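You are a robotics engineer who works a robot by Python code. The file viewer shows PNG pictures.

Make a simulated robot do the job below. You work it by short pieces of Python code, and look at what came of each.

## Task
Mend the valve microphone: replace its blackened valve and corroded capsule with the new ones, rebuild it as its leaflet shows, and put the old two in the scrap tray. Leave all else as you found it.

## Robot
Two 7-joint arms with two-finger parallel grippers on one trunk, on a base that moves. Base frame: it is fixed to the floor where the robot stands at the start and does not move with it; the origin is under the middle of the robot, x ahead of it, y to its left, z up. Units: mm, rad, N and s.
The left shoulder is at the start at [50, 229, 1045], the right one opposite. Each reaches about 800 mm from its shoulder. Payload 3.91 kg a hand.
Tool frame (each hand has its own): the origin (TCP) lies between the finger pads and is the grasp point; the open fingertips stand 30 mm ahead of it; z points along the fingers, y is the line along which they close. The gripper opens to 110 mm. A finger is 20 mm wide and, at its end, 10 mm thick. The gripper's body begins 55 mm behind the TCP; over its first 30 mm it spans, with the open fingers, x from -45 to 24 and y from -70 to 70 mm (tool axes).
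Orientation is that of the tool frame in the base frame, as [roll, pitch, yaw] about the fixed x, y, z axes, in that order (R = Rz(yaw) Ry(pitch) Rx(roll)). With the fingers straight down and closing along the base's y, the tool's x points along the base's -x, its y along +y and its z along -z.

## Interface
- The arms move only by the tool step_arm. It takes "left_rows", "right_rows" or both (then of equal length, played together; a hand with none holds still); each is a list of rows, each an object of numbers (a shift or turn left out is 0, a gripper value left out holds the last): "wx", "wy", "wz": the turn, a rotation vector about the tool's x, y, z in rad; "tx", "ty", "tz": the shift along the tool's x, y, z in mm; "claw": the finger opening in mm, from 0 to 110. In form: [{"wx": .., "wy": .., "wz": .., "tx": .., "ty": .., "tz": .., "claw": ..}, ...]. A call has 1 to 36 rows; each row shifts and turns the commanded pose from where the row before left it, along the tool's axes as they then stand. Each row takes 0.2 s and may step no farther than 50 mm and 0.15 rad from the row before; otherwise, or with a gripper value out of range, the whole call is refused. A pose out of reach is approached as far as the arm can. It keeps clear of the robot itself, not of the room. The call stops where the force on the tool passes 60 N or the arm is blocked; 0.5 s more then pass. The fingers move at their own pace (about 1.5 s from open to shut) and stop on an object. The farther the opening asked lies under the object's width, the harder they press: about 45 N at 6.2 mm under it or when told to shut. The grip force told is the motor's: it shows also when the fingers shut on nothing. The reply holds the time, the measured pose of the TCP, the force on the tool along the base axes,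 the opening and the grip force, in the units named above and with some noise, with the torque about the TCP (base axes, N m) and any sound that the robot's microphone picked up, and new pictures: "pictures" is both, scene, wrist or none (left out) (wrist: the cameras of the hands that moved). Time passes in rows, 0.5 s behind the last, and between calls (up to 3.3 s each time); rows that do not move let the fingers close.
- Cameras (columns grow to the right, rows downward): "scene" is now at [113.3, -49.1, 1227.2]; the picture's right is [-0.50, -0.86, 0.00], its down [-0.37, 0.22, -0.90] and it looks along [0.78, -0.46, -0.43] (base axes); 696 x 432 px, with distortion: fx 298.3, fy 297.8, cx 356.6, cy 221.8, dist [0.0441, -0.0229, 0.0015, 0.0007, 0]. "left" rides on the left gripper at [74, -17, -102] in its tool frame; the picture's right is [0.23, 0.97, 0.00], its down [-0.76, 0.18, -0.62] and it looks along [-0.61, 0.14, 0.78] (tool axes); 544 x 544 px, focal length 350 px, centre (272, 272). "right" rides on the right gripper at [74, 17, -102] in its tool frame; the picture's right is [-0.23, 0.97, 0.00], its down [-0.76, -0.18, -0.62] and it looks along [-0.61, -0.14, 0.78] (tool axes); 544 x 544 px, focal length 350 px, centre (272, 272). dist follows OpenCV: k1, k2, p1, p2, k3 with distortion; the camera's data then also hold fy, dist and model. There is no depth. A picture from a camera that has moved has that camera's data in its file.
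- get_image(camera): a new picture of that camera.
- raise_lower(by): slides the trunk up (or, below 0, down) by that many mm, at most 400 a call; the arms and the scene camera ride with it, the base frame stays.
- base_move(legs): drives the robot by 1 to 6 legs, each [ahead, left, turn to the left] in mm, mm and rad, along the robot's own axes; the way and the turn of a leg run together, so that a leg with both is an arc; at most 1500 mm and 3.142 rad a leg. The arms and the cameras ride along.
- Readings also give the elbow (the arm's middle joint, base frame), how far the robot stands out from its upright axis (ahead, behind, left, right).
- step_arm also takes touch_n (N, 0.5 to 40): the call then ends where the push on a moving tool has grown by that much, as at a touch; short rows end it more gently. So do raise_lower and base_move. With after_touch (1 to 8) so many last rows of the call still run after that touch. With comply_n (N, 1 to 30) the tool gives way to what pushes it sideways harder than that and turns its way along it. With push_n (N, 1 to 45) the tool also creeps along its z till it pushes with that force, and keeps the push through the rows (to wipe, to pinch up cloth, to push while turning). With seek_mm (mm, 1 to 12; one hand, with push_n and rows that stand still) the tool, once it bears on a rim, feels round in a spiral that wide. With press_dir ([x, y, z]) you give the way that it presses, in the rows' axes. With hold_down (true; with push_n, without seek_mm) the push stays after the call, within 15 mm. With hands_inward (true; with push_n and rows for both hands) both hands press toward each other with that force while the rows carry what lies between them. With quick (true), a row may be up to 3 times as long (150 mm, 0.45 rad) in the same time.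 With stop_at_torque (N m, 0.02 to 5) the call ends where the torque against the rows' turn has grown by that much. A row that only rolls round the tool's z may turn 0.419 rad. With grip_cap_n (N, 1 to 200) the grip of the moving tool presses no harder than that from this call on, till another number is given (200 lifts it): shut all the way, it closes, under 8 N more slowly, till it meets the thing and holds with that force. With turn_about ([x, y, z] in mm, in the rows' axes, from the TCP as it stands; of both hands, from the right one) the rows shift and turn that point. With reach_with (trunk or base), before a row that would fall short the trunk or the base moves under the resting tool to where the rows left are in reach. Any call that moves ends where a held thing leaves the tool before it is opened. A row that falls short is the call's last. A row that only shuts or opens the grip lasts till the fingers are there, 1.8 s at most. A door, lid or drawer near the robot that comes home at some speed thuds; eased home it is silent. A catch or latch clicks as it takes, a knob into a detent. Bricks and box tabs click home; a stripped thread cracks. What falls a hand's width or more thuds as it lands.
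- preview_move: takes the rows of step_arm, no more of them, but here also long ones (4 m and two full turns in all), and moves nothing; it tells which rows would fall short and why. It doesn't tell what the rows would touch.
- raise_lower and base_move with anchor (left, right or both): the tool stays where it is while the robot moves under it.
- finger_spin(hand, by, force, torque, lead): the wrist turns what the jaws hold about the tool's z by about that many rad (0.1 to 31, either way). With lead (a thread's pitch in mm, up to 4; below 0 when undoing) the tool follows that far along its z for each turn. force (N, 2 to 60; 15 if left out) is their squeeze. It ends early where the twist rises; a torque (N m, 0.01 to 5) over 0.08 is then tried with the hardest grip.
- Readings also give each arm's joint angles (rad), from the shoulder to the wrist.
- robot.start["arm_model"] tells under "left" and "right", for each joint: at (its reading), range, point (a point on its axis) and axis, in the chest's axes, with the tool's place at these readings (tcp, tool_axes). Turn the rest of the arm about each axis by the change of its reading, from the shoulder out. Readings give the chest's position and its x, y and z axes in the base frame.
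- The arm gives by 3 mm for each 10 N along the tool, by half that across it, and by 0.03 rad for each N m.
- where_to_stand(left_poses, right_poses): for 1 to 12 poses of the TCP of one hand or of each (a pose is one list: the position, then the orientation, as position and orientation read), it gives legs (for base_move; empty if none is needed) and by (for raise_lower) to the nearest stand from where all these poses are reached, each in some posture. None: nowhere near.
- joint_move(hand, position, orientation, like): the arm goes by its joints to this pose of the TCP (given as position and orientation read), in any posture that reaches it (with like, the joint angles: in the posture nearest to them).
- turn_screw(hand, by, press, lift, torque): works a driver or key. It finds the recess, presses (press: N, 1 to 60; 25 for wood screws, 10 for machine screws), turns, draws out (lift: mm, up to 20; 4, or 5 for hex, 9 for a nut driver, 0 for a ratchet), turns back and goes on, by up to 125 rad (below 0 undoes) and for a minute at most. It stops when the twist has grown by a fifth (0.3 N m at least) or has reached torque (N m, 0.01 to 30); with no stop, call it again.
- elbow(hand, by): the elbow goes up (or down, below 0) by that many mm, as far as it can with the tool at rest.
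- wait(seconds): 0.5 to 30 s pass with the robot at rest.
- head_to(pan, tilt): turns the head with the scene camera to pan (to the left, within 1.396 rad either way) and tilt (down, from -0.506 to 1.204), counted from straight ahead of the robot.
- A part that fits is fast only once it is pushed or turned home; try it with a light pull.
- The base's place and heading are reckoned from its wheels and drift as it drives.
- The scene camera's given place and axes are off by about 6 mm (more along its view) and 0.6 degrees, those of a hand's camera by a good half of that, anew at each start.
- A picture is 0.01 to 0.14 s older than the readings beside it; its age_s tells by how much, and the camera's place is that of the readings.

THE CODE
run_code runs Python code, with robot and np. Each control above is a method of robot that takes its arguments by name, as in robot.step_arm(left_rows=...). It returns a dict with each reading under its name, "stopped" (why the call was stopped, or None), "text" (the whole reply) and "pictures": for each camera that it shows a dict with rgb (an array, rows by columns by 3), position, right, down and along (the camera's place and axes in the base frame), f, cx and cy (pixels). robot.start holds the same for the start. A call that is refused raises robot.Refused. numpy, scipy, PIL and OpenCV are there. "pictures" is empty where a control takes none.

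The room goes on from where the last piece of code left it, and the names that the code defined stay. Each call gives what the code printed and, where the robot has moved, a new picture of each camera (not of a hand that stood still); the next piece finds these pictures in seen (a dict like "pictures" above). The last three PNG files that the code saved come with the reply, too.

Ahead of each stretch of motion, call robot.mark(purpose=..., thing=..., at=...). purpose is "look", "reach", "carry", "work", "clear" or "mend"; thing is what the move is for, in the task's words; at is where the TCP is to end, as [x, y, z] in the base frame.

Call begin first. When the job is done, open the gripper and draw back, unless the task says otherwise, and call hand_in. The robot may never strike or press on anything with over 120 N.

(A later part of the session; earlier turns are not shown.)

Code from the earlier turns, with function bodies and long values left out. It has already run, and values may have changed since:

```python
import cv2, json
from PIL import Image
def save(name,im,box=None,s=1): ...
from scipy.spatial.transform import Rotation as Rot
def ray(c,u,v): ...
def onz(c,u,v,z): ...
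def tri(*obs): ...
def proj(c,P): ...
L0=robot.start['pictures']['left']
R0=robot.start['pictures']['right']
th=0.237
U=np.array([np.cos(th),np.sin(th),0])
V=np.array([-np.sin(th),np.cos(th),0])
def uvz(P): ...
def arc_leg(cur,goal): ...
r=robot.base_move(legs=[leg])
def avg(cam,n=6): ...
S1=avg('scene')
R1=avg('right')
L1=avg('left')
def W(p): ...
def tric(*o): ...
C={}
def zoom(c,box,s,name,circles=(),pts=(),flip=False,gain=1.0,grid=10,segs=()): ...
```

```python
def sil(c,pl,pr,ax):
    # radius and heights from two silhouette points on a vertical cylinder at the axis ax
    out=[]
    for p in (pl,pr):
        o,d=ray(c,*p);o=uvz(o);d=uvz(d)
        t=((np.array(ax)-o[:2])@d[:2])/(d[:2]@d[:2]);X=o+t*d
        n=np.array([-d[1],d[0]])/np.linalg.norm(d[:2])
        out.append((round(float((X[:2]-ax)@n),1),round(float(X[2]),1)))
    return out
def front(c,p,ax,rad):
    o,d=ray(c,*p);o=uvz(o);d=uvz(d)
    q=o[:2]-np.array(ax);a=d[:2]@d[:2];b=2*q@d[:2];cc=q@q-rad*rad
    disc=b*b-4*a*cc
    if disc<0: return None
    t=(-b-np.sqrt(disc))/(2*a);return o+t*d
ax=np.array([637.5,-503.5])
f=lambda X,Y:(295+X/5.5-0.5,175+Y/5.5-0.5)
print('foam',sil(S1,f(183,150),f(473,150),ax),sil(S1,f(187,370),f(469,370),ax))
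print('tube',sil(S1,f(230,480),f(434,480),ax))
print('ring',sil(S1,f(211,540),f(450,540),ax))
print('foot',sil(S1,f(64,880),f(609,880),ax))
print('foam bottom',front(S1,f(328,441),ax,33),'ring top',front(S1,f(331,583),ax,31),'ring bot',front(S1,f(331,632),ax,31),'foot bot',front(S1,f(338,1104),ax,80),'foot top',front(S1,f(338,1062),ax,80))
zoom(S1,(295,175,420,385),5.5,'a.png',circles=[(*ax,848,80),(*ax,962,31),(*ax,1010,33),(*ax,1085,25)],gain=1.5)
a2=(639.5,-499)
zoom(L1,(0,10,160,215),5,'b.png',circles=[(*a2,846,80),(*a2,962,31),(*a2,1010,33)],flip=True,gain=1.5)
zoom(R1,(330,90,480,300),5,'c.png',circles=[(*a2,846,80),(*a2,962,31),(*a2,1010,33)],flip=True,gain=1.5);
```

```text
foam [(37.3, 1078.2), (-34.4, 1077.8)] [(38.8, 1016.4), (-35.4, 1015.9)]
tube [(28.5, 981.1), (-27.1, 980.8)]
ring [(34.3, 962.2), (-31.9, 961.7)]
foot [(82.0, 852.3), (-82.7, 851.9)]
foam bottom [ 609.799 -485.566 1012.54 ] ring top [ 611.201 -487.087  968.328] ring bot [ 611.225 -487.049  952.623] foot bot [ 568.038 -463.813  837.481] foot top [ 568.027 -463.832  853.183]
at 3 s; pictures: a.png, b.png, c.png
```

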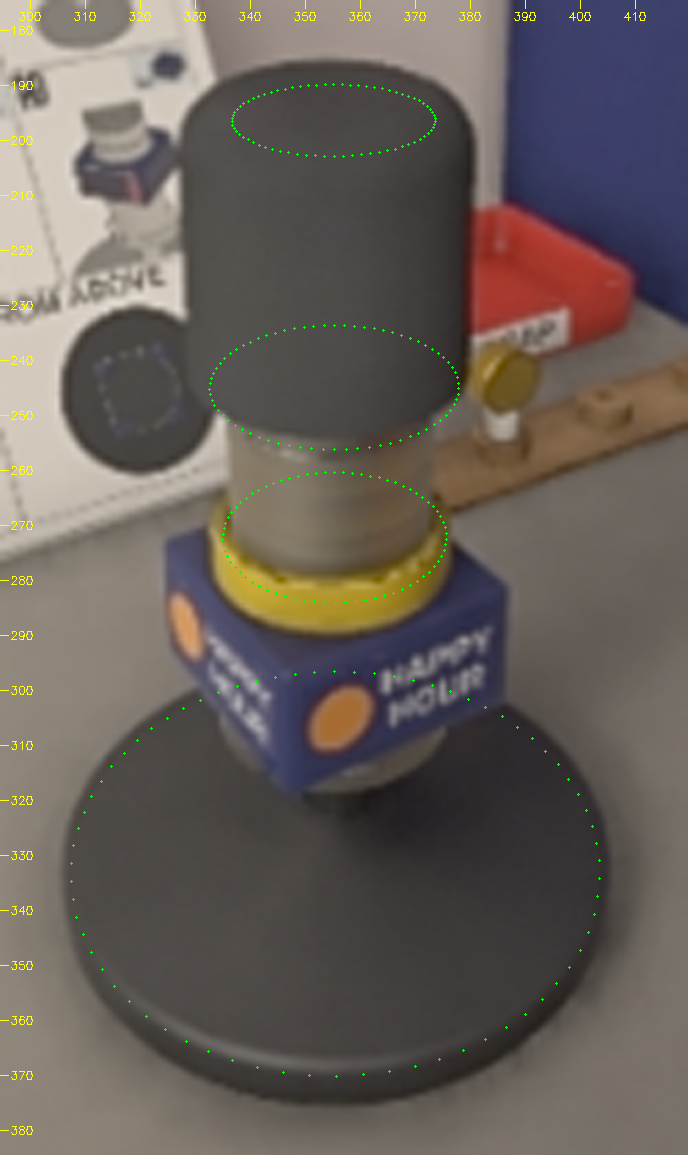

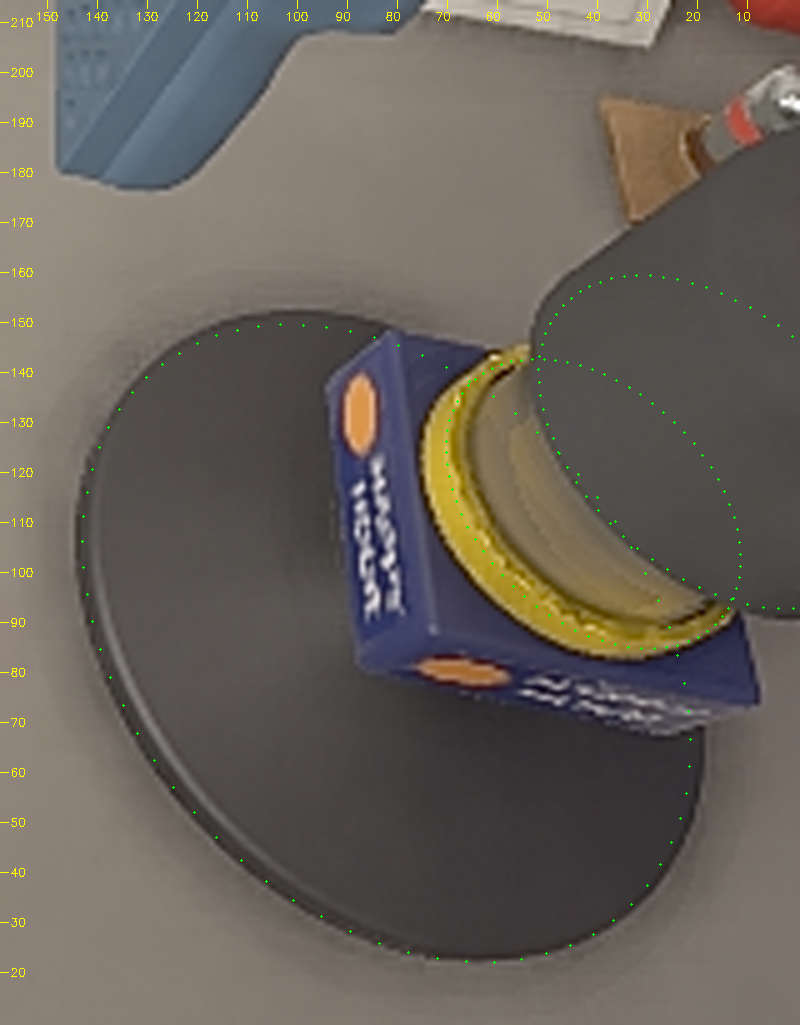

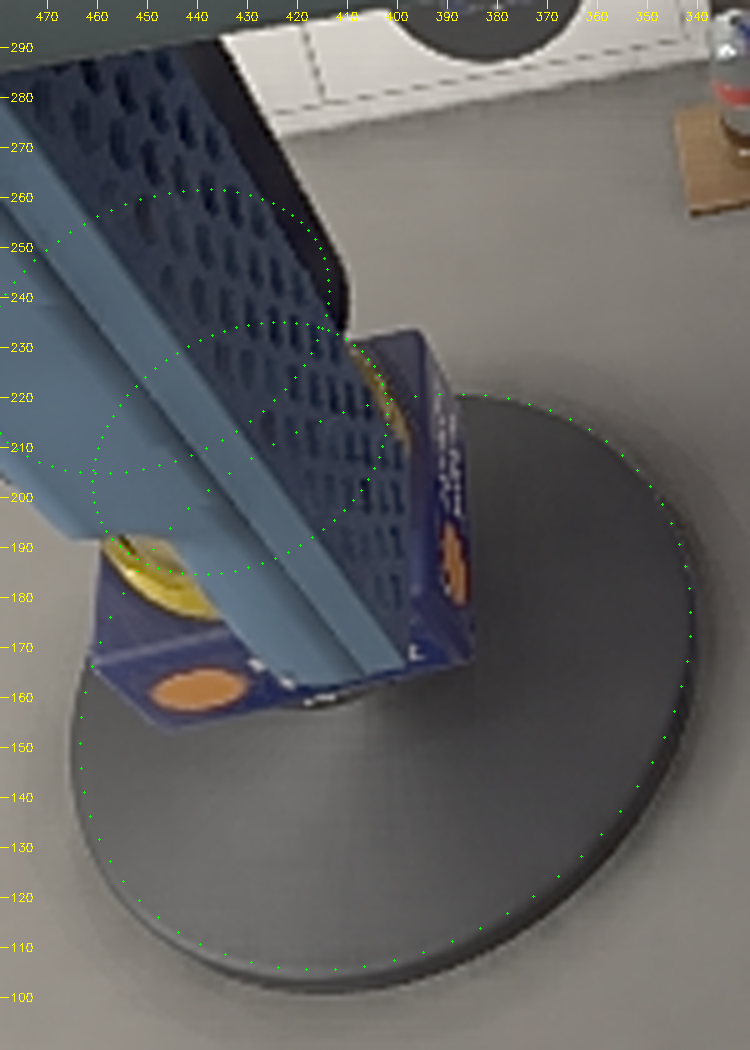

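```python
from scipy.spatial.transform import Slerp
from scipy.optimize import least_squares
RT=Rot.from_euler('z',th).as_matrix()
last=r
def pose(h,rr=None):
    rr=rr or last
    return RT.T@np.array(rr[h+'_position']), RT.T@Rot.from_euler('xyz',rr[h+'_orientation']).as_matrix()
def ori(yaw=0,tilt=0):
    # yaw: heading of the hand in the table frame (deg); tilt: lean of the fingers ahead from straight down (deg); camera behind (tilt 0) / below
    return Rot.from_euler('z',yaw,degrees=True).as_matrix()@Rot.from_euler('y',-tilt,degrees=True).as_matrix()@np.diag([-1.,1,-1])
AM=robot.start['arm_model']
def fk(h,q):
    m=AM[h];R=np.eye(3);t=np.zeros(3);P=[]
    for i in range(7):
        p=np.array(m['point'][i]);a=np.array(m['axis'][i]);a=a/np.linalg.norm(a)
        P.append(R@p+t)
        Ri=Rot.from_rotvec(a*(q[i]-m['at'][i])).as_matrix()
        t=R@(p-Ri@p)+t;R=R@Ri
    return R@np.array(m['tcp'])+t,R@np.array(m['tool_axes']).T,np.array(P)
def chest(rr=None):
    rr=rr or last
    return RT.T@np.array(rr['chest position']),RT.T@np.array(rr['chest axes']).T
def iks(h,p,R,dz=0,n=40,q0=None):
    cp,cR=chest();cp=cp+[0,0,dz];rg=np.array(AM[h]['range']);out=[]
    rs=np.random.RandomState(0)
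    def res(q):
        a,b,_=fk(h,q);return np.r_[(cR@a+cp-p)/100,Rot.from_matrix(R.T@cR@b).as_rotvec()]
    for i in range(n):
        s=rs.uniform(rg[:,0],rg[:,1]) if q0 is None else np.clip(np.array(q0)+rs.randn(7)*0.3*(i>0),rg[:,0]+1e-3,rg[:,1]-1e-3)
        o=least_squares(res,s,bounds=(rg[:,0],rg[:,1]),max_nfev=40)
        if o.cost<1e-5: out.append((o.x,cR@fk(h,o.x)[2][3]+cp))
    return out
for h in ('left','right'):
    cp,cR=chest();a,b,P=fk(h,last[h+'_joint angles']);print(h,cR@a+cp,pose(h)[0],cR@P[3]+cp,cR@P[1]+cp);print(pose(h)[1])
def rows_between(p0,R0_,p1,R1_,n,claw=None):
    w=Rot.from_matrix(R0_.T@R1_).as_rotvec();rows=[];R=R0_
    for i in range(n):
        t=R.T@(np.array(p1)-p0)/n
        row=dict(tx=t[0],ty=t[1],tz=t[2],wx=w[0]/n,wy=w[1]/n,wz=w[2]/n)
        if claw is not None: row['claw']=claw
        rows.append({k:float(v) for k,v in row.items()});R=R@Rot.from_rotvec(w/n).as_matrix()
    return rows
p0,Rr=pose('right')
for tgt in [((639,-500,1160),ori()),((785,-618,905),ori()),((784,-672,900),ori()),((890,-720,890),ori(-15,35))]:
    x=robot.preview_move(right_rows=rows_between(p0,Rr,np.array(tgt[0]),tgt[1],12));print(tgt[0],x['text'])
print(x.keys())
```

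```text
left [ 547.86  -249.927 1282.354] [ 548.153 -249.885 1282.8  ] [ 373.619  -52.118 1327.376] [ 246.295  -34.857 1044.495]
[[-1.     0.002  0.001]
 [ 0.002  1.    -0.003]
 [-0.001 -0.003 -1.   ]]
right [ 490.874 -643.156 1203.752] [ 492.256 -643.154 1203.7  ] [ 237.637 -722.493 1253.557] [ 245.595 -492.854 1044.495]
[[-1.     0.002 -0.   ]
 [ 0.002  1.    -0.002]
 [ 0.    -0.002 -1.   ]]
(639, -500, 1160) every row is in reach
(785, -618, 905) every row is in reach
(784, -672, 900) right hand would fall short: row 12 (row 12: joint 1, 7 at its end (1 is at the shoulder); short by 18.0 mm and 0.0 rad; another posture of the arm reaches the last pose; with reach_with the robot looks for a place from which the rows are in reach)
(890, -720, 890) right hand would fall short: row 12 (row 12: joint 1, 2 at its end (1 is at the shoulder); short by 4.0 mm and 0.0 rad; another posture of the arm reaches the last pose; with reach_with the robot looks for a place from which the rows are in reach)
dict_keys(['stopped', 'text', 'right hand would fall short', 'pictures'])
at 3 s; pictures: scene
```

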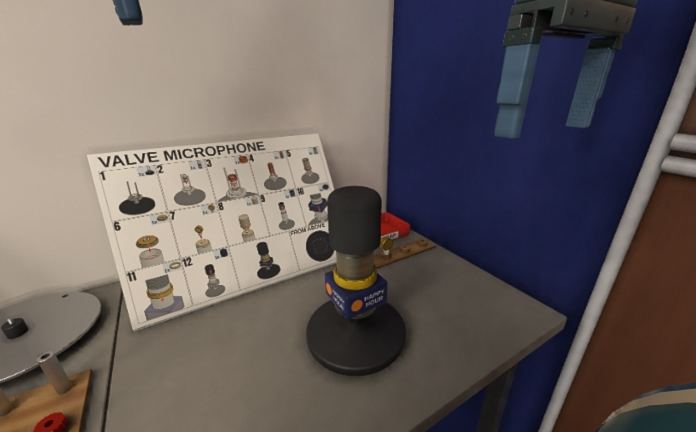

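```python
def margin(h,q):
    rg=np.array(AM[h]['range']);return np.minimum(q-rg[:,0],rg[:,1]-q)
import time;t0=time.time()
for dz in (0,120):
  for name,p in [('hi',(639,-500,1170)),('lo',(639,-500,935)),('caps',(784,-672,900)),('park',(560,-330,870)),('park2',(740,-300,870))]:
    for yaw in (0,-45,45):
        s=iks('right',np.array(p,float),ori(yaw),dz,n=10,q0=last['right_joint angles'])
        if not s: print(dz,name,yaw,'none');continue
        q,e=max(s,key=lambda a:margin('right',a[0]).min())
        print(dz,name,yaw,len(s),q.round(2),e.round(0),margin('right',q).min().round(2))
print(time.time()-t0)
```

```text
0 hi 0 7 [-0.61  2.53  1.09  1.33 -0.87  1.88 -2.5 ] [ 405. -656. 1255.] 0.04
0 hi -45 6 [-0.69  2.5   1.23  1.33 -0.94  1.94 -1.67] [ 416. -663. 1241.] 0.06
0 hi 45 none
0 lo 0 5 [-0.66  2.5   0.6   1.84 -0.93  1.15 -2.44] [ 416. -669. 1236.] 0.06
0 lo -45 7 [-0.72  2.45  0.69  1.84 -1.    1.21 -1.61] [ 419. -682. 1220.] 0.12
0 lo 45 none
0 caps 0 none
0 caps -45 6 [-1.14  2.52  0.68  0.88 -0.89  1.36 -2.33] [ 487. -663. 1140.] 0.02
0 caps 45 none
0 park 0 none
0 park -45 none
0 park 45 none
0 park2 0 none
0 park2 -45 none
0 park2 45 none
120 hi 0 2 [-0.51  2.53  0.69  1.67 -0.78  1.44 -2.52] [ 387. -662. 1384.] 0.04
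120 hi -45 3 [-0.51  2.53  0.69  1.67 -0.78  1.44 -1.74] [ 386. -661. 1385.] 0.04
120 hi 45 none
120 lo 0 5 [-0.96  2.49  0.6   1.87 -1.2   0.94 -2.29] [ 462. -673. 1295.] 0.08
120 lo -45 5 [-0.99  2.46  0.65  1.87 -1.23  0.98 -1.49] [ 461. -680. 1287.] 0.11
120 lo 45 none
120 caps 0 none
120 caps -45 2 [ 1.22  0.69 -1.05  0.85 -1.96  1.6  -2.28] [ 483. -677. 1088.] 0.4
120 caps 45 none
120 park 0 none
120 park -45 none
120 park 45 none
120 park2 0 2 [ 1.35  0.17 -1.54  1.1  -1.76  1.46 -2.21] [ 547. -527. 1096.] 0.55
120 park2 -45 none
120 park2 45 none
71.95178556442261
at 3 s; pictures: none, as the robot has not moved
```

```python
def rodr(a,t):
    K=np.array([[0,-a[2],a[1]],[a[2],0,-a[0]],[-a[1],a[0],0]]);return np.eye(3)+np.sin(t)*K+(1-np.cos(t))*K@K
MD={h:dict(p=np.array(AM[h]['point']),a=np.array(AM[h]['axis'])/np.linalg.norm(AM[h]['axis'],axis=1)[:,None],at=np.array(AM[h]['at']),tcp=np.array(AM[h]['tcp']),T=np.array(AM[h]['tool_axes']).T,rg=np.array(AM[h]['range'])) for h in AM if h in('left','right')}
def fkj(h,q):
    m=MD[h];R=np.eye(3);t=np.zeros(3);P=np.zeros((7,3));A=np.zeros((7,3))
    for i in range(7):
        p=m['p'][i];P[i]=R@p+t;A[i]=R@m['a'][i];Ri=rodr(m['a'][i],q[i]-m['at'][i]);t=R@(p-Ri@p)+t;R=R@Ri
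    x=R@m['tcp']+t
    return x,R@m['T'],P,np.vstack([np.cross(A,x-P).T/200,A.T])
def ikstep(h,q,p,R,it=30):
    for k in range(it):
        x,Rx,P,J=fkj(h,q);e=np.r_[(p-x)/200,cv2.Rodrigues(R@Rx.T)[0].ravel()]
        ne=np.linalg.norm(e)
        if ne<2e-3: return q,P,J,True
        if ne>0.5:e*=0.5/ne
        q=q+J.T@np.linalg.solve(J@J.T+1e-3*np.eye(6),e)
    return q,P,J,False
def sweep(h,p,R,q0,base=(196,-264),dl=0,dz=0):
    cR=Rot.from_euler('z',dl,degrees=True).as_matrix();cp=np.array([base[0],base[1],1045+dz])
    pp=cR.T@(np.array(p,float)-cp);RR=cR.T@R
    q,P,J,ok=ikstep(h,np.array(q0,float),pp,RR,80)
    if not ok: return []
    out=[]
    for sg in (1,-1):
        qq=q.copy();JJ=J;nprev=None
        for k in range(35):
            n=np.linalg.svd(JJ)[2][-1]
            if nprev is None: n=n*sg
            elif n@nprev<0:n=-n
            nprev=n
            qq,P,JJ,ok=ikstep(h,qq+0.12*n,pp,RR,8)
            if not ok: break
            qw=qq.copy();qw[6]=(qw[6]+np.pi)%(2*np.pi)-np.pi
            out.append((margin(h,qw).min(),qw,cR@P[3]+cp))
    return out
qr=last['right_joint angles']
KP=[('hi',(639,-500,1170),ori(-70)),('lo',(639,-500,935),ori(-70)),('valve',(785,-618,900),ori(-70)),('caps',(784,-672,900),ori(-90)),('tray',(890,-720,900),ori(-70)),('pR1',(520,-640,875),ori(-70)),('pR2',(700,-740,875),ori(-70)),('pL1',(540,-370,875),ori(-70)),('pL2',(740,-370,875),ori(-70))]
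t0=time.time()
for dl,dz in [(0,0),(20,0),(20,60),(30,0),(30,60)]:
    print('---',dl,dz)
    for n,p,R in KP:
        s=[a for a in sweep('right',p,R,[-0.6,2.4,0.7,1.6,-0.9,1.3,-1.5],dl=dl,dz=dz) if a[1][1]>1.6]
        if not s: print(n,'none');continue
        b=max(s,key=lambda a:a[0]);print(n,round(b[0],2),b[1].round(2),b[2].round(0))
print(time.time()-t0)
```

```text
--- 0 0
hi 0.06 [-0.67  2.5   1.2   1.34 -0.93  1.93 -1.24] [ 414. -662. 1244.]
lo 0.23 [-0.92  2.31  0.99  1.84 -1.18  1.4  -1.07] [ 429. -711. 1170.]
valve 0.01 [-1.13  2.55  0.75  1.   -0.94  1.34 -1.74] [ 492. -654. 1146.]
caps 0.01 [-1.14  2.52  0.69  0.88 -0.9   1.36 -1.54] [ 487. -664. 1139.]
tray none
pR1 0.31 [-0.02  1.85 -0.05  2.2  -1.39  1.35 -1.31] [ 268. -791. 1128.]
pR2 0.27 [-0.86  2.29  0.36  1.26 -0.9   1.18 -1.93] [ 418. -721. 1167.]
pL1 0.01 [-1.09  2.55  1.13  2.17 -1.32  1.23 -0.47] [ 487. -650. 1161.]
pL2 -0.21 [-1.34  2.77  1.26  1.3  -1.3   1.41 -1.04] [ 536. -587. 1106.]
--- 20 0
hi 0.18 [ 0.07  2.39  0.31  1.62 -0.71  1.8  -1.3 ] [ 396. -656. 1276.]
lo 0.38 [-0.2   1.76  0.38  2.13 -1.32  1.62 -0.95] [ 454. -736. 1105.]
valve 0.54 [-0.61  1.95  0.41  1.41 -1.22  1.4  -1.58] [ 499. -700. 1135.]
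caps 0.58 [-0.49  1.98  0.16  1.3  -1.11  1.35 -1.41] [ 490. -701. 1148.]
tray none
pR1 none
pR2 none
pL1 0.04 [-1.07  2.03  1.12  2.47 -1.43  1.41 -0.27] [ 545. -667. 1112.]
pL2 0.22 [-0.92  2.35  0.71  1.72 -1.15  1.18 -0.92] [ 572. -596. 1170.]
--- 20 60
hi 0.29 [ 0.06  2.23  0.31  1.81 -0.83  1.72 -1.19] [ 410. -686. 1301.]
lo 0.34 [-0.74  1.64  0.79  2.17 -1.51  1.58 -0.93] [ 458. -740. 1121.]
valve 0.48 [-0.67  2.07  0.17  1.42 -1.05  1.12 -1.63] [ 517. -679. 1211.]
caps 0.53 [-0.62  2.01  0.1   1.31 -1.04  1.15 -1.44] [ 506. -693. 1202.]
tray none
pR1 -1.69 [-2.83  2.99  4.26  2.36 -3.57  2.59 -3.05] [ 439. -487.  819.]
pR2 none
pL1 0.05 [-1.07  2.12  0.85  2.46 -1.64  1.19 -0.21] [ 559. -649. 1177.]
pL2 0.15 [-1.    2.41  0.61  1.71 -1.17  1.   -0.92] [ 586. -577. 1219.]
--- 30 0
hi 0.16 [ 0.39  2.4  -0.01  1.71 -0.71  1.85 -1.31] [ 399. -653. 1264.]
lo 0.28 [ 0.67  2.06 -0.62  2.24 -1.2   1.42 -1.06] [ 431. -714. 1162.]
valve none
caps 0.63 [ 0.31  1.92 -0.61  1.4  -1.19  1.37 -1.41] [ 489. -700. 1142.]
tray 0.04 [-1.11  2.11  0.04  0.35 -0.43  1.49 -2.33] [ 618. -592. 1098.]
pR1 none
pR2 none
pL1 -0.1 [-1.14  1.72  1.23  2.61 -1.47  1.56 -0.22] [ 558. -670. 1066.]
pL2 0.46 [-0.65  2.11  0.45  1.88 -1.23  1.2  -0.86] [ 584. -607. 1166.]
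--- 30 60
hi 0.24 [ 0.47  2.32 -0.13  1.9  -0.79  1.72 -1.24] [ 401. -674. 1301.]
lo 0.24 [ 0.51  2.07 -0.71  2.27 -1.32  1.19 -1.03] [ 447. -705. 1232.]
valve none
caps 0.72 [ 0.4   1.82 -0.75  1.41 -1.28  1.28 -1.39] [ 496. -706. 1169.]
tray -0.1 [-1.25  2.11 -0.03  0.39 -0.25  1.36 -2.36] [ 623. -590. 1135.]
pR1 none
pR2 none
pL1 -0.09 [-1.19  1.75  0.97  2.6  -1.74  1.4  -0.2 ] [ 565. -665. 1120.]
pL2 0.39 [-0.77  2.18  0.36  1.87 -1.25  0.99 -0.85] [ 601. -584. 1224.]
2.5655691623687744
at 3 s; pictures: none, as the robot has not moved
```

```python
def best(h,p,R,seeds,cond=lambda q:True,**kw):
    s=[]
    for q0 in seeds: s+=[a for a in sweep(h,p,R,q0,**kw) if cond(a[1])]
    if not s: return None
    b=max(s,key=lambda a:a[0]);ok=[a[2][1] for a in s if a[0]>0]
    return round(b[0],2),b[1].round(2),b[2].round(0),(round(min(ok)),round(max(ok))) if ok else None
SR=[[-0.6,2.4,0.7,1.6,-0.9,1.3,-1.5],[0.3,2.2,-0.3,2.0,-1.0,1.3,-1.5],[0.8,2.3,-0.8,2.0,-0.9,1.2,-1.5]]
SL=[[1.0,0.4,-0.5,1.2,0,0.8,0],[2.0,0.2,-1.5,1.0,-0.4,1.2,0],[1.2,0.3,-1.2,1.0,0.3,0.5,0]]
def side(head,down=30): return ori(head+180,-(90-down))
print(side(-90))
KP=[('hi',(639,-500,1170),ori(-70)),('lo',(639,-500,935),ori(-70)),('valve',(785,-618,900),ori(-70)),('caps',(784,-672,900),ori(-90)),('s3',(785,-728,900),ori(-90)),('tray',(890,-720,890),Rot.from_euler('y',-20,degrees=True).as_matrix()@ori(-90)),('pR1',(530,-640,875),ori(-70)),('pR2',(700,-740,875),ori(-70)),('pR3',(560,-740,875),ori(-70)),('pL1',(640,-340,875),ori(-70)),('pL2',(740,-370,875),ori(-70))]
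for dl,dz in [(22,20)]:
    kw=dict(base=(196,-240),dl=dl,dz=dz)
    for n,p,R in KP: print(n,best('right',p,R,SR,lambda q:q[1]>1.6,**kw))
    for n,p,R in [('flag',(639,-480,940),side(-90)),('flaghi',(639,-480,1130),side(-90)),('park',(560,-320,880),side(-90)),('park',(560,-320,880),side(-60)),('park',(700,-320,880),side(-60))]:
        print(n,best('left',p,R,SL,**kw))
```

```text
[[-0.    -1.    -0.   ]
 [-0.5    0.    -0.866]
 [ 0.866  0.    -0.5  ]]
hi (np.float64(0.21), array([ 0.2 ,  2.33,  0.16,  1.7 , -0.76,  1.79, -1.33]), array([ 391., -650., 1279.]), (-677, -609))
lo (np.float64(0.36), array([ 0.38,  1.84, -0.32,  2.16, -1.32,  1.49, -1.05]), array([ 431., -716., 1143.]), (-722, -589))
valve (np.float64(0.65), array([-0.45,  1.91,  0.17,  1.39, -1.2 ,  1.33, -1.65]), array([ 497., -679., 1153.]), (-695, -538))
caps (np.float64(0.66), array([-0.38,  1.89,  0.05,  1.27, -1.17,  1.34, -1.46]), array([ 490., -685., 1150.]), (-702, -532))
s3 (np.float64(0.66), array([-0.43,  1.9 , -0.  ,  1.08, -1.08,  1.34, -1.66]), array([ 494., -683., 1149.]), (-701, -523))
tray (np.float64(0.3), array([-0.85,  2.11, -0.02,  0.84, -0.51,  0.89, -1.91]), array([ 552., -630., 1155.]), (-667, -530))
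pR1 (np.float64(0.22), array([ 1.84,  2.3 , -1.69,  2.29, -1.65,  1.76, -1.55]), array([ 248., -729., 1011.]), (-733, -625))
pR2 (np.float64(0.69), array([ 0.63,  1.87, -0.94,  1.46, -1.29,  1.32, -1.9 ]), array([ 408., -726., 1134.]), (-736, -538))
pR3 (np.float64(0.32), array([ 1.56,  2.24, -1.57,  1.91, -1.57,  1.56, -1.86]), array([ 260., -737., 1067.]), (-737, -578))
pL1 (np.float64(0.35), array([-0.81,  2.2 ,  0.65,  2.15, -1.33,  1.13, -0.58]), array([ 558., -602., 1187.]), (-626, -528))
pL2 (np.float64(0.29), array([-0.86,  2.26,  0.58,  1.77, -1.19,  1.13, -0.95]), array([ 570., -586., 1187.]), (-612, -519))
flag (np.float64(-0.13), array([ 1.49, -0.53, -1.58,  0.85, -0.88,  0.74, -0.93]), array([ 459.,  -75., 1043.]), None)
flaghi (np.float64(-0.2), array([ 2.02, -0.6 , -1.58,  0.61, -0.38,  0.96, -0.91]), array([ 433., -104., 1172.]), None)
park (np.float64(0.51), array([ 1.29,  0.11, -1.56,  1.67, -1.27,  0.65, -0.68]), array([428., 115., 979.]), (-83, 116))
park (np.float64(0.52), array([ 1.25,  0.12, -1.61,  1.96,  0.69, -0.69, -2.48]), array([423., 118., 967.]), (-104, 119))
park (np.float64(0.35), array([ 1.33, -0.05, -1.57,  1.36, -1.79,  0.49, -0.03]), array([448.,  70., 990.]), (-63, 71))
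at 3 s; pictures: none, as the robot has not moved
```

```python
def show(b): return 'none' if b is None else f"{b[0]:.2f} e{b[2][1]:.0f} {b[3]}"
for dl,bv,dz in [(10,-250,0),(12,-264,0),(15,-264,0),(15,-264,50),(15,-245,0),(22,-240,20)]:
    kw=dict(base=(196,bv),dl=dl,dz=dz);print('---',dl,bv,dz)
    print('; '.join(n+' '+show(best('right',p,R,SR,lambda q:q[1]>1.6,**kw)) for n,p,R in KP))
    print('L '+'; '.join(n+' '+show(best('left',p,R,SL,**kw)) for n,p,R in [('flag',(639,-485,940),side(-90,25)),('flaghi',(639,-485,1130),side(-90,25))]))
    print('R '+'; '.join(n+' '+show(best('right',p,R,SR,lambda q:q[1]>1.6,**kw)) for n,p,R in [('flag',(639,-515,940),side(90,30)),('flaghi',(639,-515,1130),side(90,30)),('park',(690,-700,880),side(10,30)),('park',(560,-330,880),side(70,30))]))
```

```text
--- 10 -250 0
hi 0.16 e-655 (-672, -621); lo 0.52 e-715 (-728, -620); valve 0.26 e-660 (-689, -601); caps 0.28 e-666 (-697, -600); s3 0.24 e-656 (-696, -601); tray -0.03 e-609 None; pR1 0.27 e-751 (-777, -642); pR2 0.63 e-739 (-755, -614); pR3 0.61 e-769 (-777, -638); pL1 0.10 e-605 (-613, -585); pL2 0.03 e-585 (-591, -584)
L flag 0.22 e-39 (-107, -39); flaghi 0.18 e-56 (-114, -56)
R flag 0.72 e-766 (-770, -620); flaghi 0.59 e-746 (-759, -643); park 0.52 e-770 (-774, -626); park 0.01 e-755 (-755, -613)
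--- 12 -264 0
hi 0.16 e-665 (-682, -631); lo 0.48 e-729 (-737, -628); valve 0.31 e-674 (-704, -610); caps 0.34 e-683 (-714, -608); s3 0.32 e-682 (-716, -607); tray 0.07 e-625 (-659, -598); pR1 0.22 e-760 (-787, -658); pR2 0.67 e-753 (-769, -621); pR3 0.56 e-779 (-787, -644); pL1 0.10 e-609 (-617, -588); pL2 0.04 e-592 (-599, -583)
L flag 0.21 e-43 (-108, -43); flaghi 0.17 e-61 (-121, -60)
R flag 0.67 e-766 (-782, -637); flaghi 0.62 e-760 (-770, -658); park 0.46 e-782 (-784, -629); park -0.01 e-746 None
--- 15 -264 0
hi 0.19 e-661 (-684, -633); lo 0.44 e-734 (-738, -628); valve 0.39 e-678 (-709, -597); caps 0.43 e-689 (-719, -594); s3 0.42 e-688 (-722, -593); tray 0.16 e-632 (-677, -584); pR1 0.20 e-758 (-781, -654); pR2 0.67 e-749 (-767, -606); pR3 0.51 e-777 (-780, -639); pL1 0.16 e-609 (-623, -575); pL2 0.12 e-595 (-607, -569)
L flag 0.14 e-49 (-95, -49); flaghi 0.10 e-69 (-108, -68)
R flag 0.64 e-760 (-779, -619); flaghi 0.61 e-759 (-769, -654); park 0.45 e-775 (-777, -612); park -0.05 e-762 None
--- 15 -264 50
hi 0.28 e-681 (-704, -628); lo 0.41 e-735 (-740, -610); valve 0.34 e-666 (-707, -595); caps 0.36 e-674 (-717, -595); s3 0.32 e-669 (-720, -589); tray 0.04 e-629 (-656, -592); pR1 0.20 e-767 (-781, -639); pR2 0.76 e-755 (-766, -602); pR3 0.54 e-780 (-780, -626); pL1 0.11 e-593 (-608, -574); pL2 0.06 e-582 (-590, -566)
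L flag 0.14 e-53 (-101, -52); flaghi 0.12 e-58 (-103, -58)
R flag 0.66 e-757 (-778, -608); flaghi 0.67 e-768 (-774, -645); park 0.50 e-780 (-780, -600); park 0.02 e-749 (-749, -593)
--- 15 -245 0
hi 0.18 e-643 (-671, -612); lo 0.45 e-722 (-727, -603); valve 0.41 e-665 (-694, -576); caps 0.44 e-673 (-702, -575); s3 0.40 e-666 (-701, -575); tray 0.11 e-617 (-652, -564); pR1 0.24 e-745 (-760, -634); pR2 0.67 e-731 (-749, -588); pR3 0.51 e-758 (-761, -618); pL1 0.21 e-605 (-620, -564); pL2 0.15 e-588 (-602, -563)
L flag 0.08 e-50 (-75, -50); flaghi 0.03 e-72 (-85, -71)
R flag 0.69 e-749 (-760, -597); flaghi 0.57 e-735 (-751, -625); park 0.48 e-754 (-757, -647); park -0.04 e-733 None
--- 22 -240 20
hi 0.21 e-650 (-677, -609); lo 0.36 e-716 (-722, -589); valve 0.65 e-679 (-695, -538); caps 0.66 e-685 (-702, -532); s3 0.66 e-683 (-701, -523); tray 0.30 e-630 (-667, -530); pR1 0.22 e-729 (-733, -625); pR2 0.69 e-726 (-736, -538); pR3 0.32 e-737 (-737, -578); pL1 0.35 e-602 (-626, -528); pL2 0.29 e-586 (-612, -519)
L flag -0.12 e-73 None; flaghi -0.17 e-94 None
R flag 0.61 e-743 (-744, -555); flaghi 0.53 e-731 (-739, -620); park 0.34 e-728 (-733, -626); park -0.08 e-737 None
at 3 s; pictures: none, as the robot has not moved
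```

```python
G=W([196,-252,0])
leg=arc_leg(last['robot x, y, heading'],[G[0],G[1],th+0.244]);print(leg)
robot.mark(purpose='reach',thing='valve microphone',at=W([575,-548,1204]).tolist())
last=robot.base_move(legs=[leg]);print(last['text']);print(chest(),pose('right')[0],pose('left')[0])
```

```text
[1.462123031251651, 11.937744727734524, 0.245]
time_s: 4.4
left_position: [555.9, -23.4, 1282.1]
left_orientation: [-3.14, 0.0, -2.659]
left_wrist_force: [0.5, 0.5, -0.6]
left_wrist_torque: [-0.02, 0.01, 0.03]
left_gripper_width: 110.1
left_gripper_force: 0.0
left_joint angles: [2.749, 0.002, -2.061, 0.908, -0.384, 2.009, -2.265]
left_elbow: [307.8, 70.5, 1326.5]
right_position: [687.5, -397.9, 1203.7]
right_orientation: [-3.139, -0.001, -2.66]
right_wrist_force: [0.4, -0.3, -0.2]
right_wrist_torque: [0.02, 0.02, 0.03]
right_gripper_width: 110.0
right_gripper_force: 0.0
right_joint angles: [0.122, 2.279, 0.464, 1.606, -0.756, 2.011, -2.784]
right_elbow: [500.3, -587.2, 1254.8]
trunk travel left (down, up): [-265.0, 238.0]
robot x, y, heading: [248.5, -202.2, 0.48]
stands out: [400.0, 295.0, 295.0, 530.0]
chest position: [248.6, -198.5, 1044.7]
chest axes: [[0.886, 0.4636, 0.0002], [-0.4636, 0.886, 0.0002], [-0.0001, -0.0002, 1.0]]
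head pan, tilt: [-0.529, 0.445]
(array([ 195.045, -251.319, 1044.7  ]), array([[ 0.97 , -0.243, -0.   ],
       [ 0.243,  0.97 , -0.   ],
       [ 0.   ,  0.   ,  1.   ]])) [ 574.86  -548.194 1203.7  ] [ 534.867 -153.264 1282.1  ]
at 4 s; pictures: scene, right, left
```

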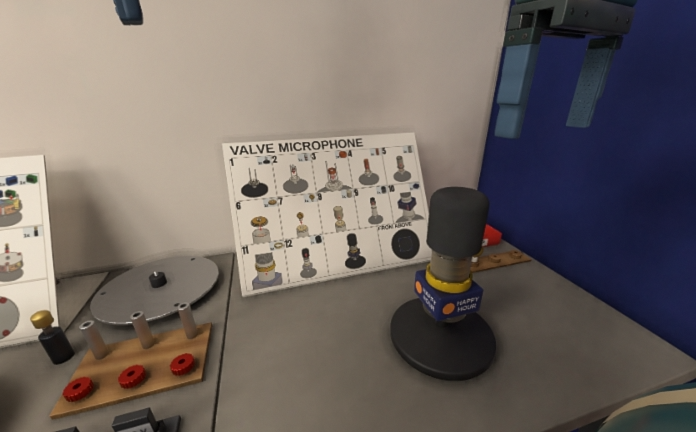

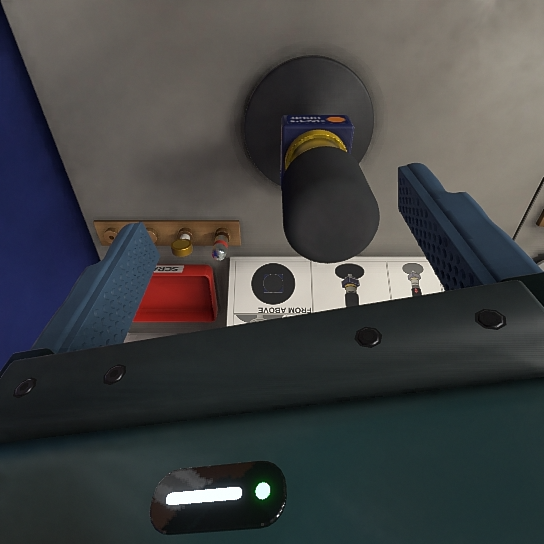

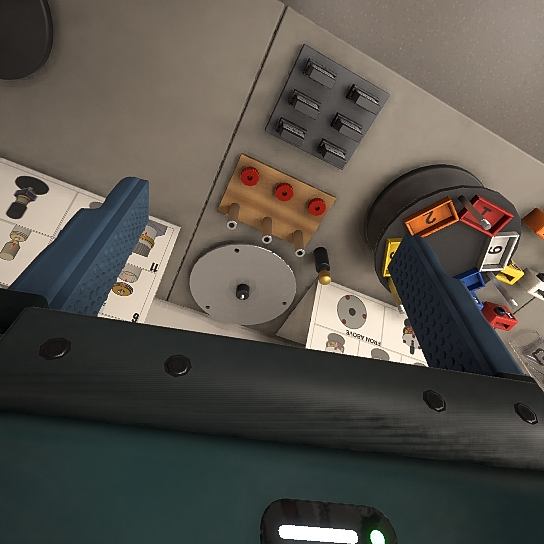

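```python
S2=avg('scene');R2=avg('right');L2=avg('left')
LOG=[]
def keep(name,c,h=None):
    c=dict(c);c['name']=name
    if h: c['tool']=pose(h);c['hand']=h
    LOG.append(c);return c
R2=keep('R2',R2,'right');L2=keep('L2',L2,'left');S2=keep('S2',S2)
a2=(639,-500)
zoom(R2,(230,45,395,275),5,'a.png',circles=[(*a2,846,82),(*a2,962,33),(*a2,1075,36)],flip=True,gain=1.6)
zoom(R2,(80,205,325,340),6,'b.png',flip=True,gain=1.2)
zoom(S2,(380,180,545,390),5.5,'c.png',circles=[(*a2,846,82),(*a2,962,33),(*a2,1075,36)],gain=1.5);
```

```text
at 4 s; pictures: a.png, b.png, c.png
```

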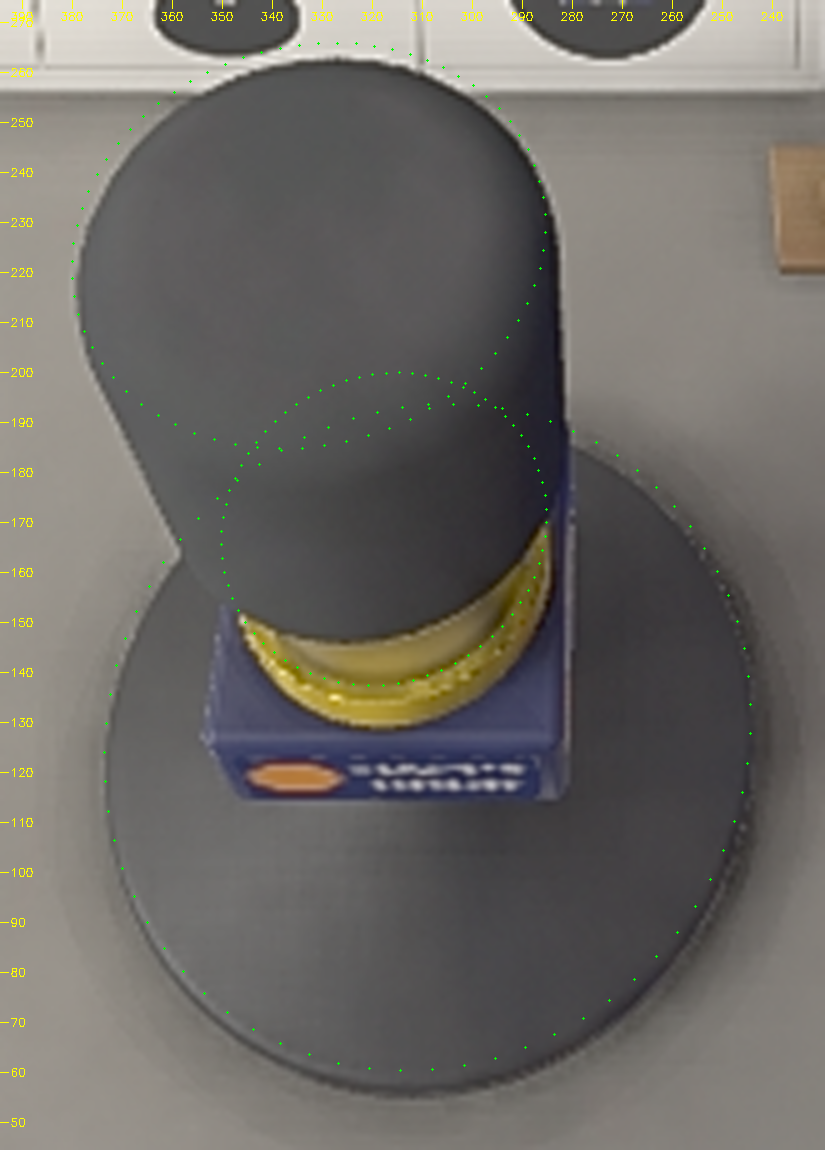

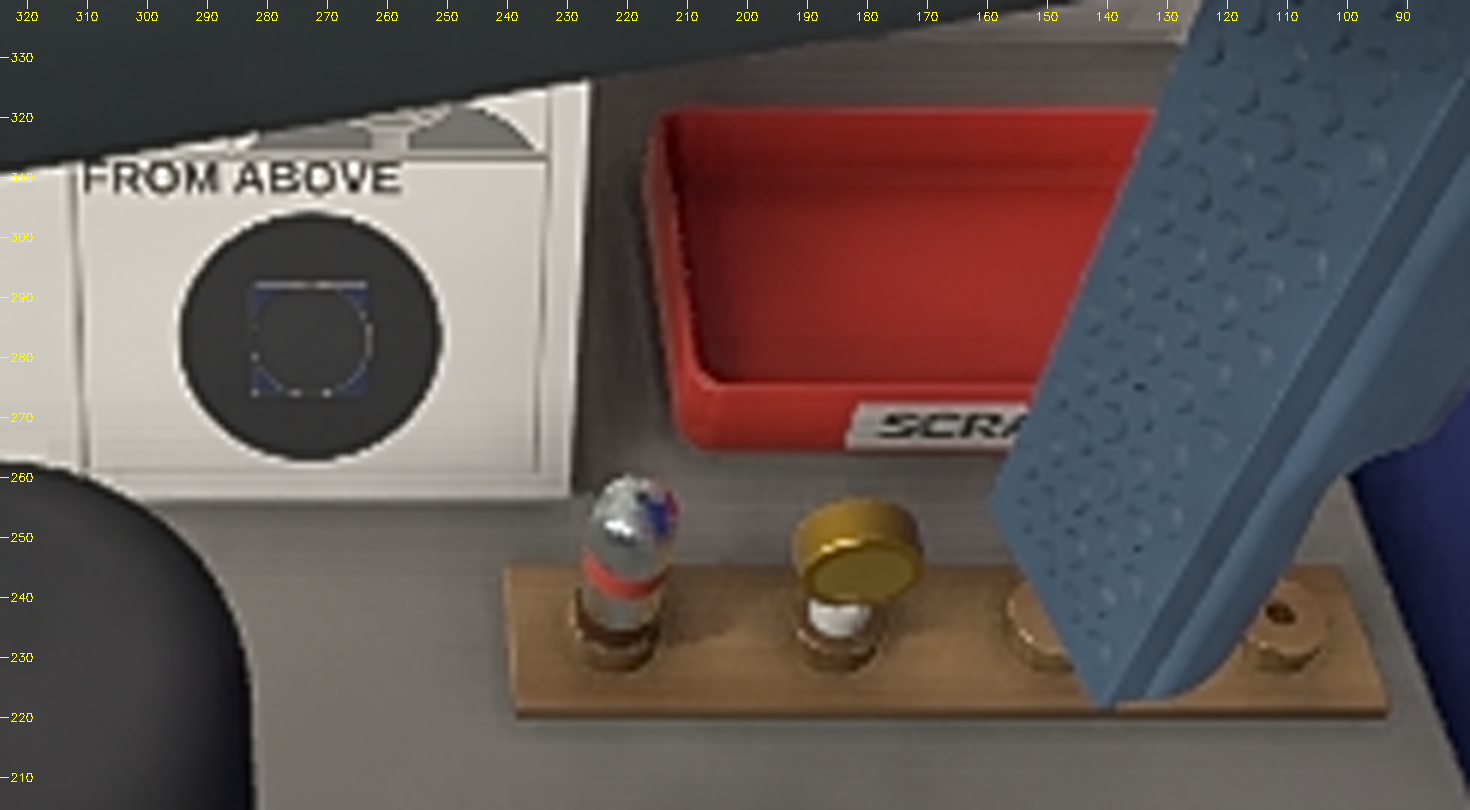

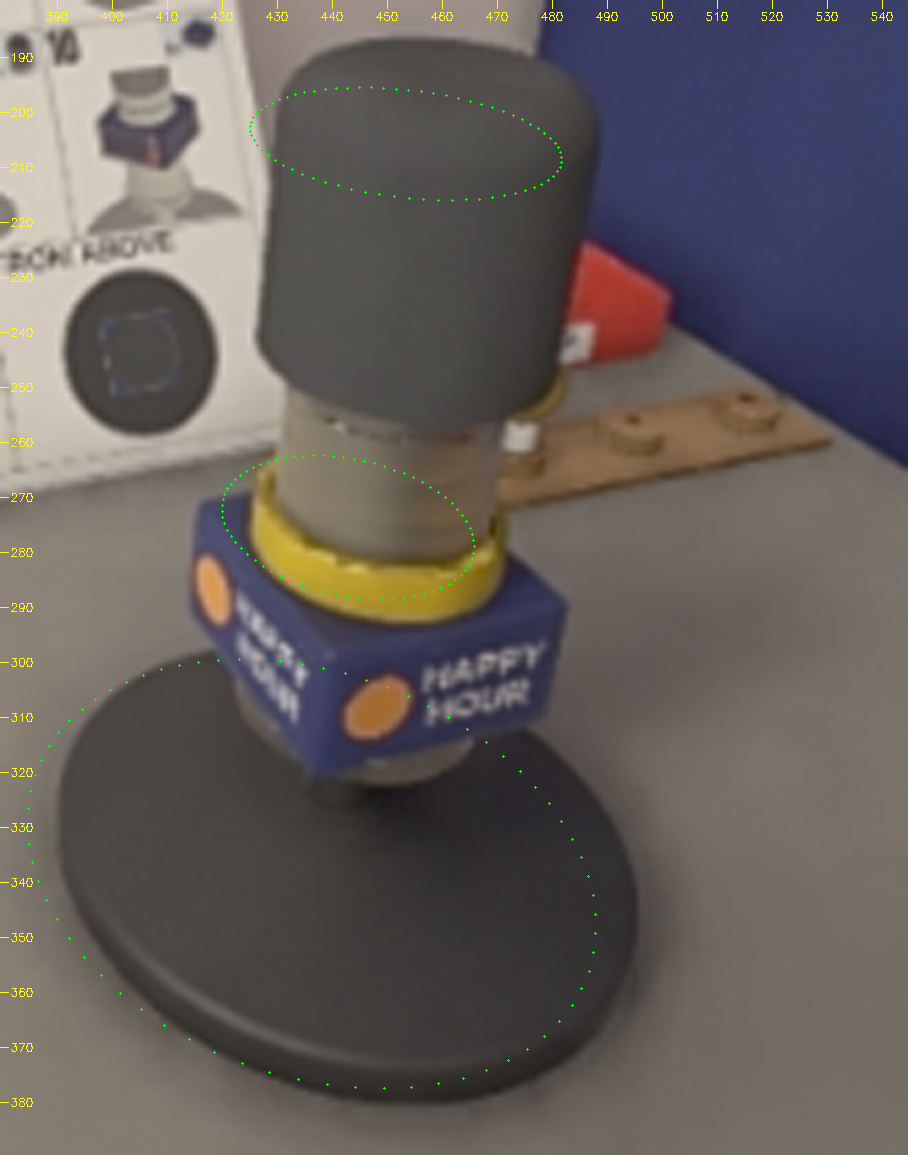

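```python
def tool2tab(h,pts,rr=None):
    p,R=pose(h,rr);return [p+R@np.array(q,float) for q in pts]
tips=[(sx*10,sy*55,z) for sx in(-1,1) for sy in(-1,1) for z in (30,0,-30)]
for c,h in((R2,'right'),(L2,'left')):
    p,R=pose(h);print(h,R.T@(uvz(c['position'])-p),[R.T@uvz(np.array(c[k])) for k in('right','down','along')])
    print(np.c_[tips,proj(c,[W(x) for x in tool2tab(h,tips)])])
a=zoom(R2,(20,205,180,365),4.5,'a.png',pts=tool2tab('right',tips),gain=1.6)
b=zoom(R2,(384,150,544,310),4.5,'a.png',pts=tool2tab('right',tips),gain=1.8)
Image.fromarray(np.hstack([a,b])).save('a.png')
a=zoom(L2,(0,165,160,325),4.5,'b.png',pts=tool2tab('left',tips),gain=1.6)
b=zoom(L2,(375,220,535,380),4.5,'b.png',pts=tool2tab('left',tips),gain=1.8)
Image.fromarray(np.hstack([a,b])).save('b.png')
```

```text
right [  74.196   18.374 -102.374] [array([-0.227,  0.974, -0.001]), array([-0.762, -0.178, -0.623]), array([-0.607, -0.141,  0.782])]
[[-10.    -55.     30.    160.644 260.877]
 [-10.    -55.      0.    142.243 305.261]
 [-10.    -55.    -30.    116.525 367.298]
 [-10.     55.     30.    400.007 213.866]
 [-10.     55.      0.    423.926 254.944]
 [-10.     55.    -30.    458.794 314.825]
 [ 10.    -55.     30.    141.401 225.093]
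 [ 10.    -55.      0.    117.784 267.148]
 [ 10.    -55.    -30.     83.696 327.846]
 [ 10.     55.     30.    399.741 169.899]
 [ 10.     55.      0.    426.155 206.292]
 [ 10.     55.    -30.    466.281 261.58 ]]
left [  76.039  -16.658 -101.574] [array([0.228, 0.974, 0.001]), array([-0.761,  0.179, -0.624]), array([-0.608,  0.141,  0.781])]
[[-10.    -55.     30.    139.34  216.98 ]
 [-10.    -55.      0.    114.596 258.677]
 [-10.    -55.    -30.     78.571 319.382]
 [-10.     55.     30.    378.768 263.792]
 [-10.     55.      0.    396.312 308.67 ]
 [-10.     55.    -30.    420.806 371.326]
 [ 10.    -55.     30.    139.198 173.399]
 [ 10.    -55.      0.    111.787 210.589]
 [ 10.    -55.    -30.     70.204 267.006]
 [ 10.     55.     30.    397.665 228.345]
 [ 10.     55.      0.    420.272 271.023]
 [ 10.     55.    -30.    452.861 332.545]]
at 4 s; pictures: a.png, b.png
```

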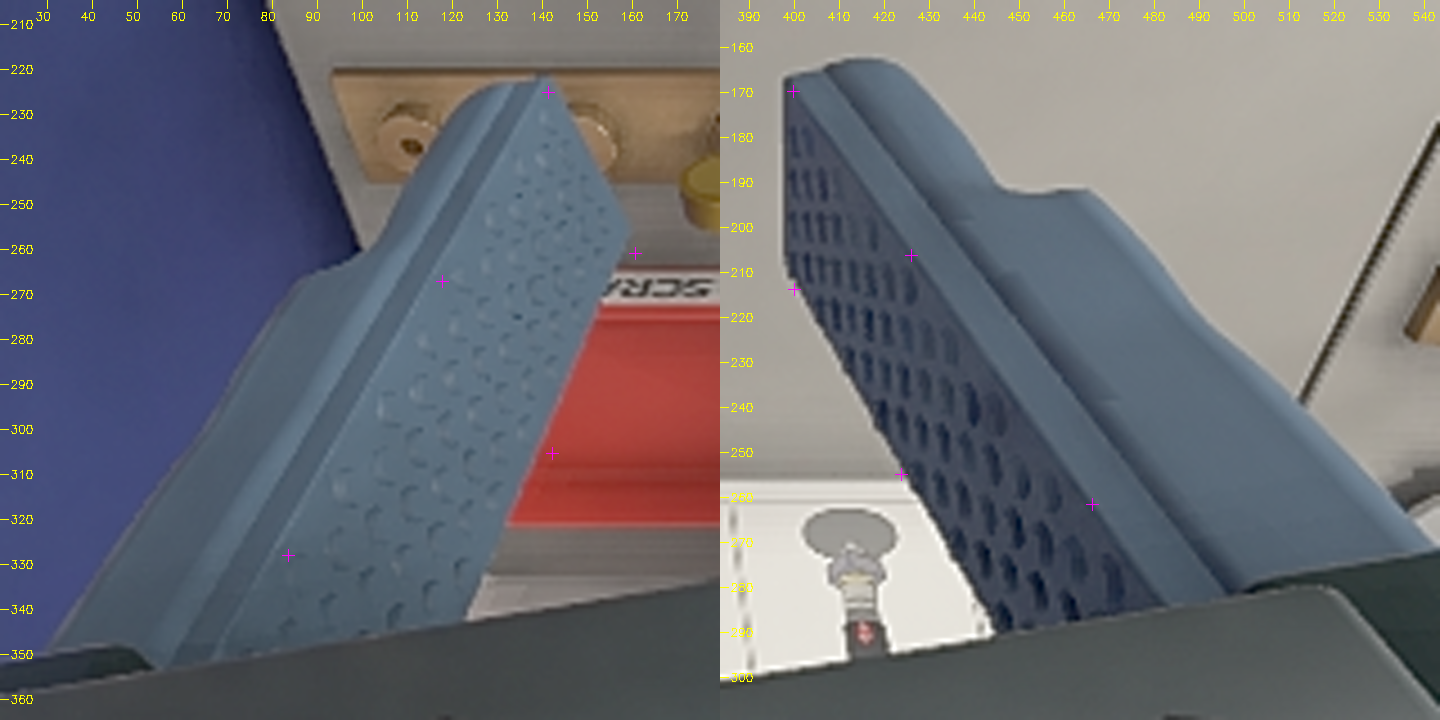

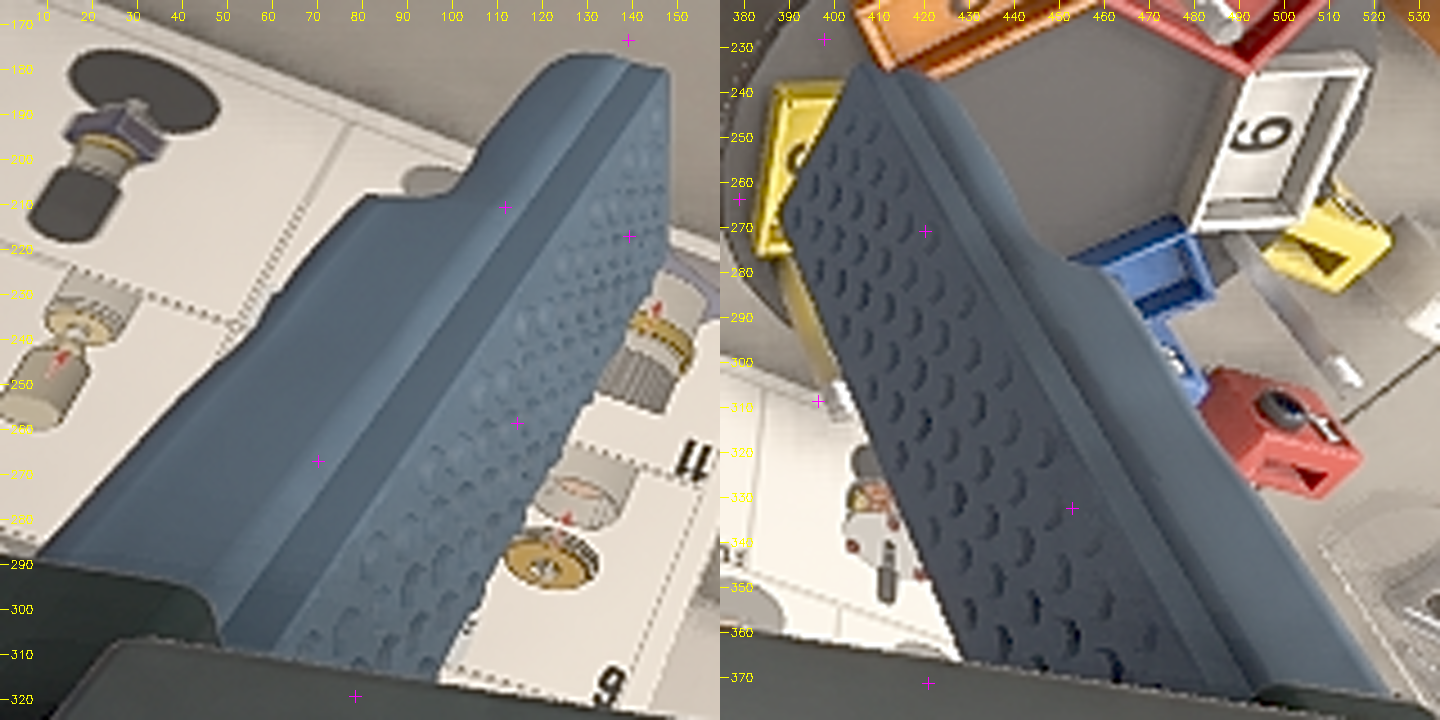

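```python
def camR(c): return np.stack([c['right'],c['down'],c['along']],1).astype(float)
for h,cs in (('right',[(robot.start,R0),(r,R1),(last,seen['right'] if 'right' in seen else R2)]),('left',[(robot.start,L0),(r,L1),(last,seen['left'] if 'left' in seen else L2)])):
    for rr,c in cs:
        p,R=pose(h,rr);print(h,R.T@(uvz(c['position'])-p))
for i in range(4):
    print(robot.get_image(camera='right')['pictures']['right']['position'])
zoom(S2,(215,125,440,305),6,'a.png');
zoom(L2,(120,30,400,335),4,'b.png',flip=True);
zoom(S2,(20,240,245,432),5.5,'c.png');
```

```text
right [  74.389   17.884 -100.729]
right [ 74.747  17.911 -99.929]
right [  74.196   18.374 -102.374]
left [  73.709  -17.217 -100.503]
left [  74.491  -18.114 -101.628]
left [  76.039  -16.658 -101.574]
[ 613.2 -415.7 1306.1]
[ 613.2 -415.7 1306.1]
[ 613.2 -415.7 1306.1]
[ 613.2 -415.7 1306.1]
at 4 s; pictures: a.png, b.png, c.png
```

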